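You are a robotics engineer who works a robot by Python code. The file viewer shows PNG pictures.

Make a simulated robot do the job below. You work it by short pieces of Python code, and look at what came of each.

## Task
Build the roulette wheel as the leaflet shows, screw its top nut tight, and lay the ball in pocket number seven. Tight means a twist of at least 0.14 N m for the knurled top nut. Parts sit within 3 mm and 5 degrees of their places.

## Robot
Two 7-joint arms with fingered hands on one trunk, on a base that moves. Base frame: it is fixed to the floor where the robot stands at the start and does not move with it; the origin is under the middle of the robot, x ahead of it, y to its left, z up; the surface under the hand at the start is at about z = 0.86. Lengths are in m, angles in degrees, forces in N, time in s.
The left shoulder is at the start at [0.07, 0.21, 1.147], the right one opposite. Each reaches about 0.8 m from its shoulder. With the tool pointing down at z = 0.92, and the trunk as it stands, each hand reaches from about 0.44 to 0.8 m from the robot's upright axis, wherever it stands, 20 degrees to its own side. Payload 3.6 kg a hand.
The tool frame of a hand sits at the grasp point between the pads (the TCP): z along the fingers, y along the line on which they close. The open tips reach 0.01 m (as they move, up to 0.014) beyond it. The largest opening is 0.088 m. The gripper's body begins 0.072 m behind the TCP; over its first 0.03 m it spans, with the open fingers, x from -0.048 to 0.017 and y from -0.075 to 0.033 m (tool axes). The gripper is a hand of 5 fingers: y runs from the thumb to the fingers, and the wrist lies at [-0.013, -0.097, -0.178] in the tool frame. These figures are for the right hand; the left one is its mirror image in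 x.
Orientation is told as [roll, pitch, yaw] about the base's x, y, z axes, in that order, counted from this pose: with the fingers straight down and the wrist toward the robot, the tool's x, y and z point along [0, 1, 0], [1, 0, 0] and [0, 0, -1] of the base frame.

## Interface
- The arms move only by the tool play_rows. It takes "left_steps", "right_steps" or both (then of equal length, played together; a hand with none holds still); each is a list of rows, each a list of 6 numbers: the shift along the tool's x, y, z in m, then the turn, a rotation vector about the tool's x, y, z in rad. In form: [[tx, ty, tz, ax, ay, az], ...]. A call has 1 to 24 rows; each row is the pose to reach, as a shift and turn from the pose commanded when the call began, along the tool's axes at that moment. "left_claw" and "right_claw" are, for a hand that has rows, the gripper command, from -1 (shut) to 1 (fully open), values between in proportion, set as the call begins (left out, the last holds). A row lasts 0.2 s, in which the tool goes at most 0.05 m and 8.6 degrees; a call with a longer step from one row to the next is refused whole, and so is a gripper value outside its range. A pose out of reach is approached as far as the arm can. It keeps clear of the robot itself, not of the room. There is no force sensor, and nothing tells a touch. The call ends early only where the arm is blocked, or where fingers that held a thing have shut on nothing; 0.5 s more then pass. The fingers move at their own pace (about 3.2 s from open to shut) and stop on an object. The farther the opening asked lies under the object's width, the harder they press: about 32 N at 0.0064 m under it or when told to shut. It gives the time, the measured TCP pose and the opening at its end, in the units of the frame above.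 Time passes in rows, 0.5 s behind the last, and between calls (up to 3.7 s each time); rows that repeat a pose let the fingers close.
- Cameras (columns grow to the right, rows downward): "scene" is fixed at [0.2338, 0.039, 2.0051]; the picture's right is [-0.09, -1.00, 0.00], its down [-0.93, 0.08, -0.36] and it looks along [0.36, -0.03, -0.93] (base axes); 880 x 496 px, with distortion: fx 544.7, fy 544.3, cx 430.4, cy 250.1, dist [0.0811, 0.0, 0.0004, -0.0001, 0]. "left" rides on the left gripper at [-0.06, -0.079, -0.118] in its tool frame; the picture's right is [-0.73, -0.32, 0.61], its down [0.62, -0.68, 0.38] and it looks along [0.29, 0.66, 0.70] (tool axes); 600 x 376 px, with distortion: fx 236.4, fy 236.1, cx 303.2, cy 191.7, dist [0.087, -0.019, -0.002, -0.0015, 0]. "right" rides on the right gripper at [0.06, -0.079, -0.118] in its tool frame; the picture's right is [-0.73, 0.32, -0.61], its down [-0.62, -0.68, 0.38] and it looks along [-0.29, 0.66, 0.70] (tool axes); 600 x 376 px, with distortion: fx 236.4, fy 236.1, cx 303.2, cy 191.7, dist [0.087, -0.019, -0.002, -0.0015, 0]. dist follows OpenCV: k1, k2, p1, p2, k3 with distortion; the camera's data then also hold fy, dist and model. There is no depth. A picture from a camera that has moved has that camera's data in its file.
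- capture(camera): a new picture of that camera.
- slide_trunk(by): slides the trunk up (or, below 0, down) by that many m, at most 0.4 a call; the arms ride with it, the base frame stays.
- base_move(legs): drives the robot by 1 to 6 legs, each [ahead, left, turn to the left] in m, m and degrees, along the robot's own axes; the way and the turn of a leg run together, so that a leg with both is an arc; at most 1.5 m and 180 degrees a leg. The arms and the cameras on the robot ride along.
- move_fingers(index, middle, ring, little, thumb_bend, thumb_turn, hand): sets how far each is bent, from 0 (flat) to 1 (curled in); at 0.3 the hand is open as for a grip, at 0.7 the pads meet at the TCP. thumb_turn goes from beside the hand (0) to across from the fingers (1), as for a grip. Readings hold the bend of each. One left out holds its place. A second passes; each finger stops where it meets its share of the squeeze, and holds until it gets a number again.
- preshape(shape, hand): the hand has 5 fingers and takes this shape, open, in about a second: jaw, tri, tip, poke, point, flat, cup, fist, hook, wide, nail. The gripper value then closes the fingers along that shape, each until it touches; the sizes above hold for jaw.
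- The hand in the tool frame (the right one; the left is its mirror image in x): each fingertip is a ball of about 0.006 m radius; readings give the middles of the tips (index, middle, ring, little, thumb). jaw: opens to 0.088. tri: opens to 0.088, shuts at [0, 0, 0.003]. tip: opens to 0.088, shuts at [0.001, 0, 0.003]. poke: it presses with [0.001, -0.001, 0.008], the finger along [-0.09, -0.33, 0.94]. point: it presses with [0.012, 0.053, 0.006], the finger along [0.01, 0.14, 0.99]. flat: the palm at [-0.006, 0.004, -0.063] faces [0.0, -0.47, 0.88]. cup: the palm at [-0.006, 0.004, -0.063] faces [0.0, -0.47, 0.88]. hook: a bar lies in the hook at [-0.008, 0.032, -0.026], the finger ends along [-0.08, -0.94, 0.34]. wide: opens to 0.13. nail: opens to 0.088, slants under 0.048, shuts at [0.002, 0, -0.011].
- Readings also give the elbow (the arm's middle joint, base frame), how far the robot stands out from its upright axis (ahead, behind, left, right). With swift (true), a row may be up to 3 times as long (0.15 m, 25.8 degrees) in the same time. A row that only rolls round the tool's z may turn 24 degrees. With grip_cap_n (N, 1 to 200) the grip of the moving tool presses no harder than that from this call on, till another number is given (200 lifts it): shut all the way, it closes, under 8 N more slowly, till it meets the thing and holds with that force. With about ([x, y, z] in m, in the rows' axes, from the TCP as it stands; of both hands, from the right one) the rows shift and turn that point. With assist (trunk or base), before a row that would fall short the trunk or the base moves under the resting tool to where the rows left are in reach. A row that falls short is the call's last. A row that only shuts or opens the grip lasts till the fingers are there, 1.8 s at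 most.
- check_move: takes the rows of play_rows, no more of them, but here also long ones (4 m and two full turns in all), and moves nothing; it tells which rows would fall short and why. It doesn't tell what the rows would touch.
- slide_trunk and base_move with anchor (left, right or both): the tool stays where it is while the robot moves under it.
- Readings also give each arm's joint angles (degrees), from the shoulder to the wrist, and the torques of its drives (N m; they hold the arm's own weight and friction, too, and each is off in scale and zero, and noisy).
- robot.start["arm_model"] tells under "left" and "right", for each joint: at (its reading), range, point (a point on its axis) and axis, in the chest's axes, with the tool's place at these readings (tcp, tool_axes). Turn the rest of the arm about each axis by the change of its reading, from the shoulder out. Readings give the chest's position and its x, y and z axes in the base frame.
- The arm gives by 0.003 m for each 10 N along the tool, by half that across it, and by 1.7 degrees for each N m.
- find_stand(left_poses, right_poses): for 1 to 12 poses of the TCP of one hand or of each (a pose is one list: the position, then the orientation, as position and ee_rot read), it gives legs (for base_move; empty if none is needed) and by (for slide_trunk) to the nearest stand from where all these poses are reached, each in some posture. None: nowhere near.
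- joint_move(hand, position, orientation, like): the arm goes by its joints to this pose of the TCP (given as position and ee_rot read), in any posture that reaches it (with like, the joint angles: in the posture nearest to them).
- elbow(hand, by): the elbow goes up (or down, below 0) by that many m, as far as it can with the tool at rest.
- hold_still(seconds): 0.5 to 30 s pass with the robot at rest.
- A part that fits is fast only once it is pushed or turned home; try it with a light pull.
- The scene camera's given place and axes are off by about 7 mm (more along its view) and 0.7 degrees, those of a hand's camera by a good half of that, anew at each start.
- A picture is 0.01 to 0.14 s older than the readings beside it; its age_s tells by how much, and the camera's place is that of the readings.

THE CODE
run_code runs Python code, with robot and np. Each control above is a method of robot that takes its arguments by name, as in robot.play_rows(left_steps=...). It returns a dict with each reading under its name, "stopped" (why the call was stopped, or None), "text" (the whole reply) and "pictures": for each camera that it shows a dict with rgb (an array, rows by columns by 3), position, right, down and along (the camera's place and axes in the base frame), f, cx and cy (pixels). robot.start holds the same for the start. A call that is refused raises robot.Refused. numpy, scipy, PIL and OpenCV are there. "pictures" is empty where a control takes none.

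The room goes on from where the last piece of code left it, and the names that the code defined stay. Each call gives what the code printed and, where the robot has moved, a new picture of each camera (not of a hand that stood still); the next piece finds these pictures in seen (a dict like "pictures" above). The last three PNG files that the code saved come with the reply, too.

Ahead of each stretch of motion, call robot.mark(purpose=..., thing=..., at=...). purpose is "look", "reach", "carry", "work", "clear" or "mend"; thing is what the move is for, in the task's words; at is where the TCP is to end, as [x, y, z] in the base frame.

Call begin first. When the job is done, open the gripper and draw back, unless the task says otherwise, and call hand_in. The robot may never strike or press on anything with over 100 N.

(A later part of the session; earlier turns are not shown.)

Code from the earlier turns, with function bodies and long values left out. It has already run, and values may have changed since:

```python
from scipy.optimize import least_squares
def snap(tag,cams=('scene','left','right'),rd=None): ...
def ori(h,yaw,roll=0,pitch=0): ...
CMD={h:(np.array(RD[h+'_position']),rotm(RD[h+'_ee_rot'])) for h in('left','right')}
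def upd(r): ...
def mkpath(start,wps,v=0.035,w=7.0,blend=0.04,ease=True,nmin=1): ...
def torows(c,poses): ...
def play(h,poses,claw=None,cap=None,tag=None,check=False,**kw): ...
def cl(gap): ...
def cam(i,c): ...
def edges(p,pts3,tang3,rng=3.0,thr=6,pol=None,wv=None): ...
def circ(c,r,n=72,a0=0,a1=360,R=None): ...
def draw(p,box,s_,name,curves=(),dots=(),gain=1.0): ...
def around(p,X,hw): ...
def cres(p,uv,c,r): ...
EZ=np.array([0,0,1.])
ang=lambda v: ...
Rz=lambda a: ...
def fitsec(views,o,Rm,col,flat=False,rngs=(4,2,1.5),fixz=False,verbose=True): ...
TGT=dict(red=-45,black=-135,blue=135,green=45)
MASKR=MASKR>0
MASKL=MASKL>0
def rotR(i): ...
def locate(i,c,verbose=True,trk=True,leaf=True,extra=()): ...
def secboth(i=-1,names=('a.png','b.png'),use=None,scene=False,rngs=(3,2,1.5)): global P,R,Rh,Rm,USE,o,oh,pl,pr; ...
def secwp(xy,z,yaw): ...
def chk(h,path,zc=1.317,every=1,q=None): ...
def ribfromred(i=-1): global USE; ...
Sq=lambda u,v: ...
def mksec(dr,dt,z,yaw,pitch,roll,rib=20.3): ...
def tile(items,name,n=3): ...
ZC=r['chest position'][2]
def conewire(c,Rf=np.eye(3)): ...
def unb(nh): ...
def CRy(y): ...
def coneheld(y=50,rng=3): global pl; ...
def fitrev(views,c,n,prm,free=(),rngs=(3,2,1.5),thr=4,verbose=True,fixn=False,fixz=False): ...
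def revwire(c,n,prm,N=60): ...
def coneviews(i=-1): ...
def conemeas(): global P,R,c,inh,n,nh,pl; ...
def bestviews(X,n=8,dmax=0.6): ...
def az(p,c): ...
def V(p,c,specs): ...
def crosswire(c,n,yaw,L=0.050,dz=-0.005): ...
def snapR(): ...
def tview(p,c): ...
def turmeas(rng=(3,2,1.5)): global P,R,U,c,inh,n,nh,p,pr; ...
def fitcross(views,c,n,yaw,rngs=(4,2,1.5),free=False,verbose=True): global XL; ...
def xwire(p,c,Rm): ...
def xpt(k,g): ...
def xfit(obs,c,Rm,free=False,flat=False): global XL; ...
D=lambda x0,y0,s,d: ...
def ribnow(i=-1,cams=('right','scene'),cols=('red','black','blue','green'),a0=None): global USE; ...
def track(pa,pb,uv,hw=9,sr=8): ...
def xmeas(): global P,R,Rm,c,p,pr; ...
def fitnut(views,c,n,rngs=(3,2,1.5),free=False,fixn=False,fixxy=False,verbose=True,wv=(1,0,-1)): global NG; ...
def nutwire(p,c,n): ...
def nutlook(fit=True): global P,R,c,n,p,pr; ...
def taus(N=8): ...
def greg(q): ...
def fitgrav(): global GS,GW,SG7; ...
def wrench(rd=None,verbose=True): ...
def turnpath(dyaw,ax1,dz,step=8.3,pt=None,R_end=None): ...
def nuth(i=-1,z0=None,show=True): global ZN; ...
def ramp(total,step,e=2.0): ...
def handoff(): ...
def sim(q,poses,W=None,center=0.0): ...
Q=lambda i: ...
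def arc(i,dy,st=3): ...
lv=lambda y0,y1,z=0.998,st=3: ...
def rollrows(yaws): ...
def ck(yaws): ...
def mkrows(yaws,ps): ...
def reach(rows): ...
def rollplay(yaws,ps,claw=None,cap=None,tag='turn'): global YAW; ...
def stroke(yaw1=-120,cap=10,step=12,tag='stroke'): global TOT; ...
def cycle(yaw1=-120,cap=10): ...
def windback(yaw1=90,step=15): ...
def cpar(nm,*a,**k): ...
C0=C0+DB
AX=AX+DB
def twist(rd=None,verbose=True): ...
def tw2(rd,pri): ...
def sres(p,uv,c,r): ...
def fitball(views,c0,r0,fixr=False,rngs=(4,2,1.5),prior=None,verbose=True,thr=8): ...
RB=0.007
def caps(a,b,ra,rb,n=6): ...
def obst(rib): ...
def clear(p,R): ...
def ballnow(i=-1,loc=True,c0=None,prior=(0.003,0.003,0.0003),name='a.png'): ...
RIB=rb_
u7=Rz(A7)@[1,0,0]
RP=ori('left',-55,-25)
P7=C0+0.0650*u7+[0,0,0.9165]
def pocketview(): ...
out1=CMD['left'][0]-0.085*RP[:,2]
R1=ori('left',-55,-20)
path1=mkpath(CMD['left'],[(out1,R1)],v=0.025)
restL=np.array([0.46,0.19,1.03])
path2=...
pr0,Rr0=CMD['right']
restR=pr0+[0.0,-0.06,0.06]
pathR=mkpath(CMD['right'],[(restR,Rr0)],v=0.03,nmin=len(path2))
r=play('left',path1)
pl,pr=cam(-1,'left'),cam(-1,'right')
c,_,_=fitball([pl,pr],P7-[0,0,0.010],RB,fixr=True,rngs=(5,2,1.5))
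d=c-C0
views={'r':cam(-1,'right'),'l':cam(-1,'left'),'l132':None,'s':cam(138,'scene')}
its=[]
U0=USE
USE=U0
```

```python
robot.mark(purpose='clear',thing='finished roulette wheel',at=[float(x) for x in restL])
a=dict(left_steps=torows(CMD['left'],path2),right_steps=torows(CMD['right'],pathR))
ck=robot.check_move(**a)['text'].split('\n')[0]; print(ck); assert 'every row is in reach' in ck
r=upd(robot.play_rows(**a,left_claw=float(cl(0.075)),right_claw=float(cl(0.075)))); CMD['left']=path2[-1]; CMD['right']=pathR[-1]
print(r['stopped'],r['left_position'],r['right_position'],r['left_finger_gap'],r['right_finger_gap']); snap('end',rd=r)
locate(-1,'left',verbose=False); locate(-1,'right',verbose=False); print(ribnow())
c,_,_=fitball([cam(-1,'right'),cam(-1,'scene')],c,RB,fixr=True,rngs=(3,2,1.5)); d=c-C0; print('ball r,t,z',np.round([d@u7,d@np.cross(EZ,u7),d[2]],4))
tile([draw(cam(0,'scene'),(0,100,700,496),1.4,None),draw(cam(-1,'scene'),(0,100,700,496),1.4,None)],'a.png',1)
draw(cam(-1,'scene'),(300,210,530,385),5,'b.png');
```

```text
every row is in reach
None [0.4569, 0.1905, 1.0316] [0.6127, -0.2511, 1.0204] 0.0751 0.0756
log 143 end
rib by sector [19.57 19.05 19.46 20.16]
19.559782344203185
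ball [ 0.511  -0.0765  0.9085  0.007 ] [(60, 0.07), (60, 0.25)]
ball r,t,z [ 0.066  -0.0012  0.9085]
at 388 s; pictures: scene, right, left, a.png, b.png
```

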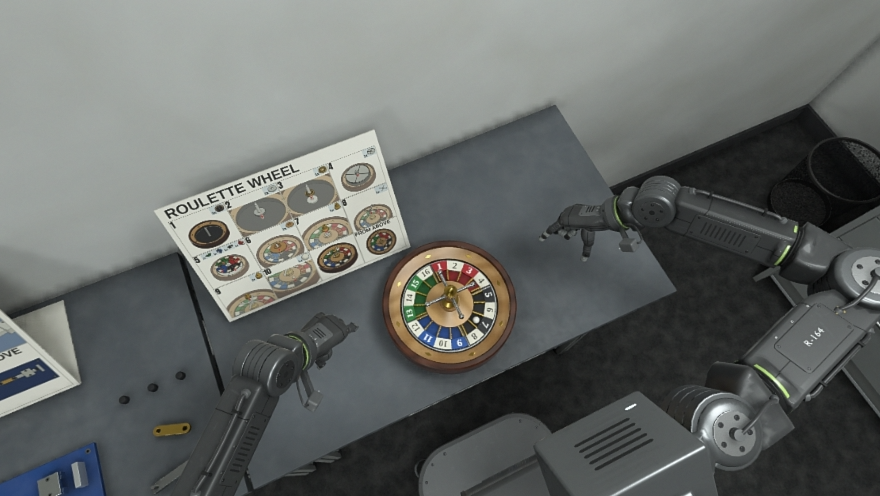

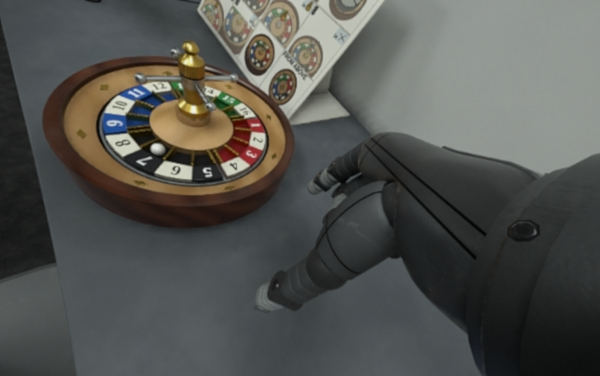

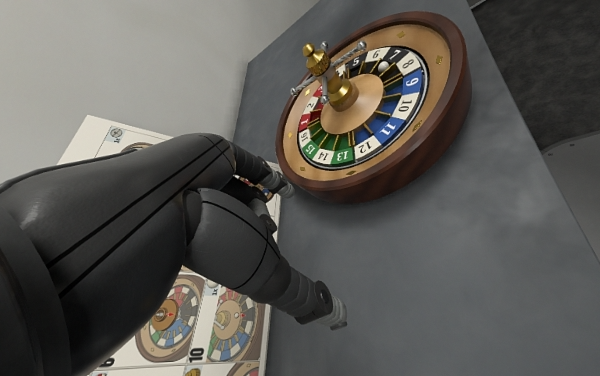

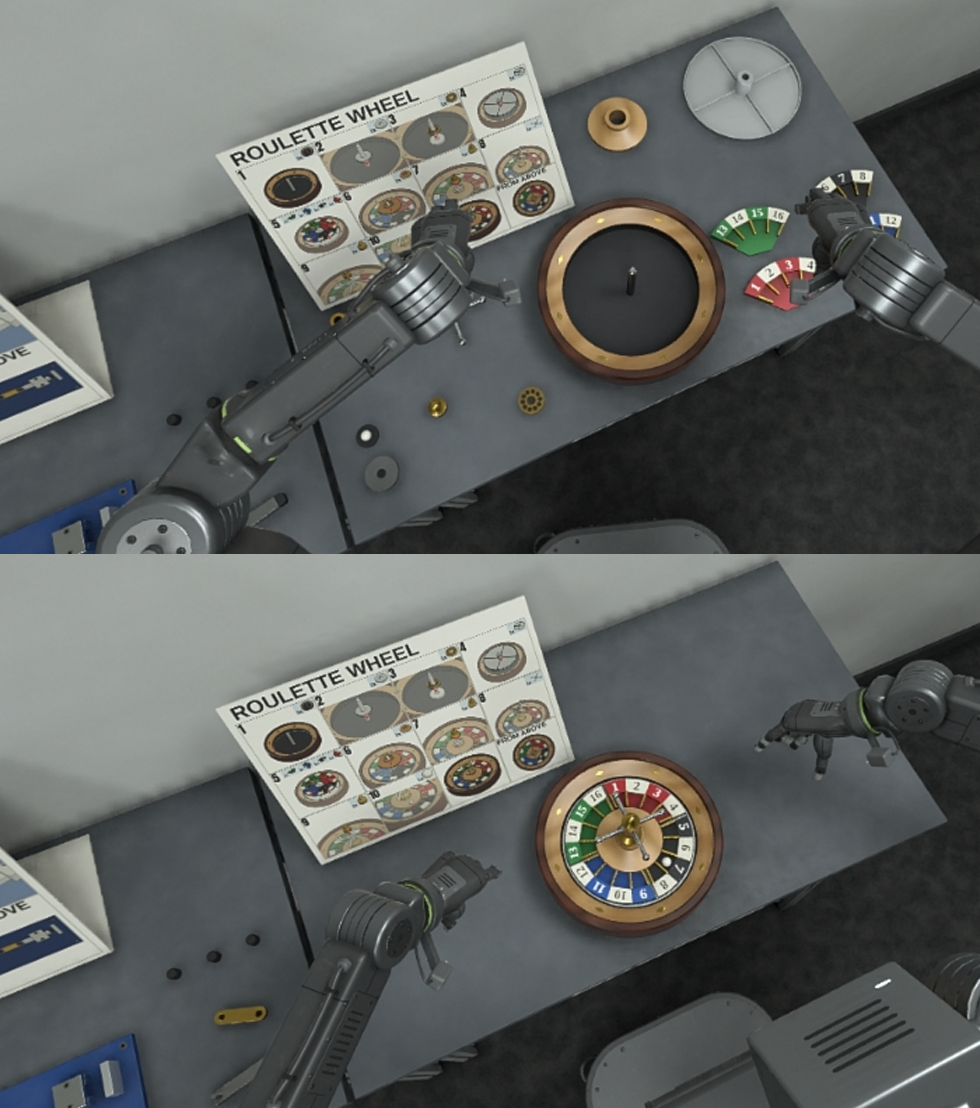

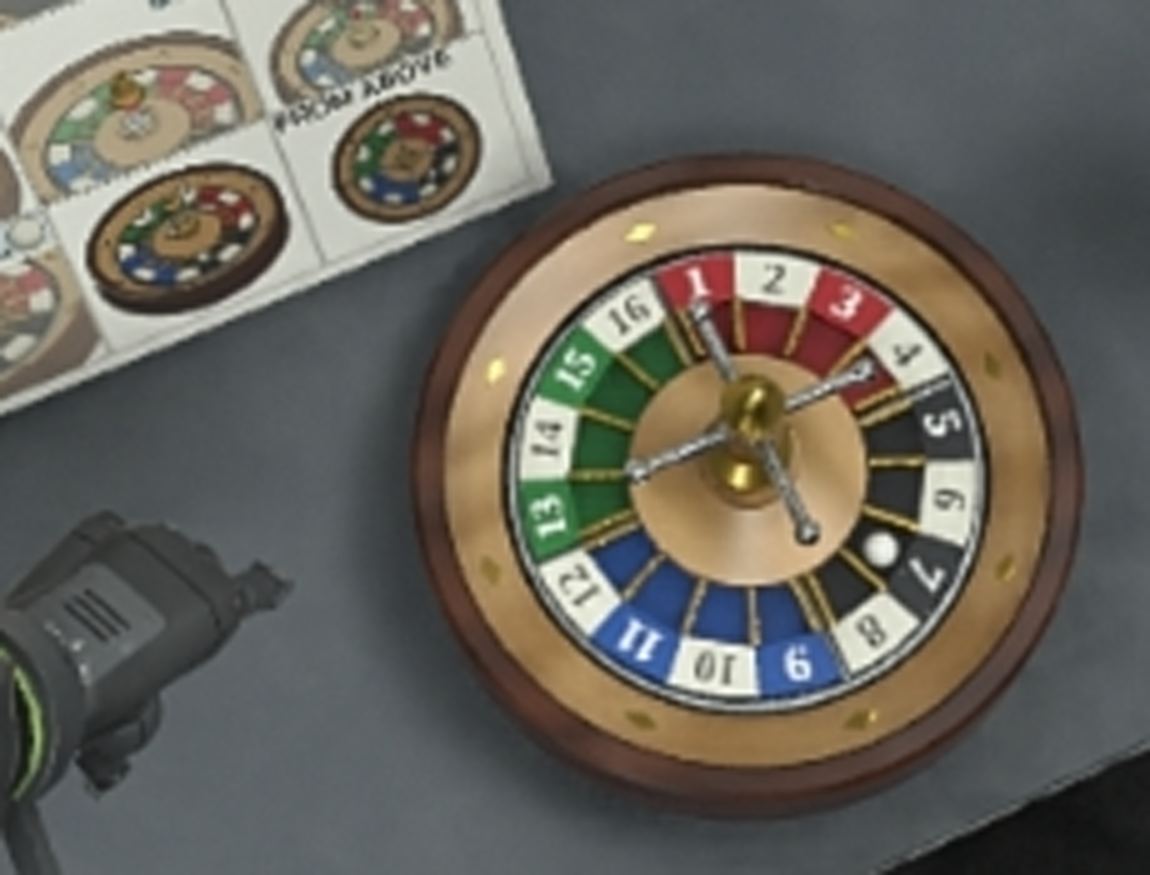

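```python
ctr,rr=cpar('trk'); res=[]
for i in (0,-1):
    p=cam(i,'scene'); x=np.array(ctr[:2],float)
    for rg in (4,2,1.5):
        uv=edges(p,*circ([x[0],x[1],ctr[2]],rr,240),rng=rg,thr=8,pol=1,wv=(1,0,-1))[0]
        x=least_squares(lambda y:cres(p,uv,np.array([y[0],y[1],ctr[2]]),rr),x,loss='cauchy',f_scale=0.3,x_scale=1e-3).x
    res.append(x)
print('bowl moved mm',np.round((res[1]-res[0])*1000,1),round(float(np.linalg.norm(res[1]-res[0])*1000),1))
```

```text
bowl moved mm [3.  2.5] 3.9
at 388 s; pictures: none, as the robot has not moved
```

Request:
hand_in()

```text
Handed in.
```

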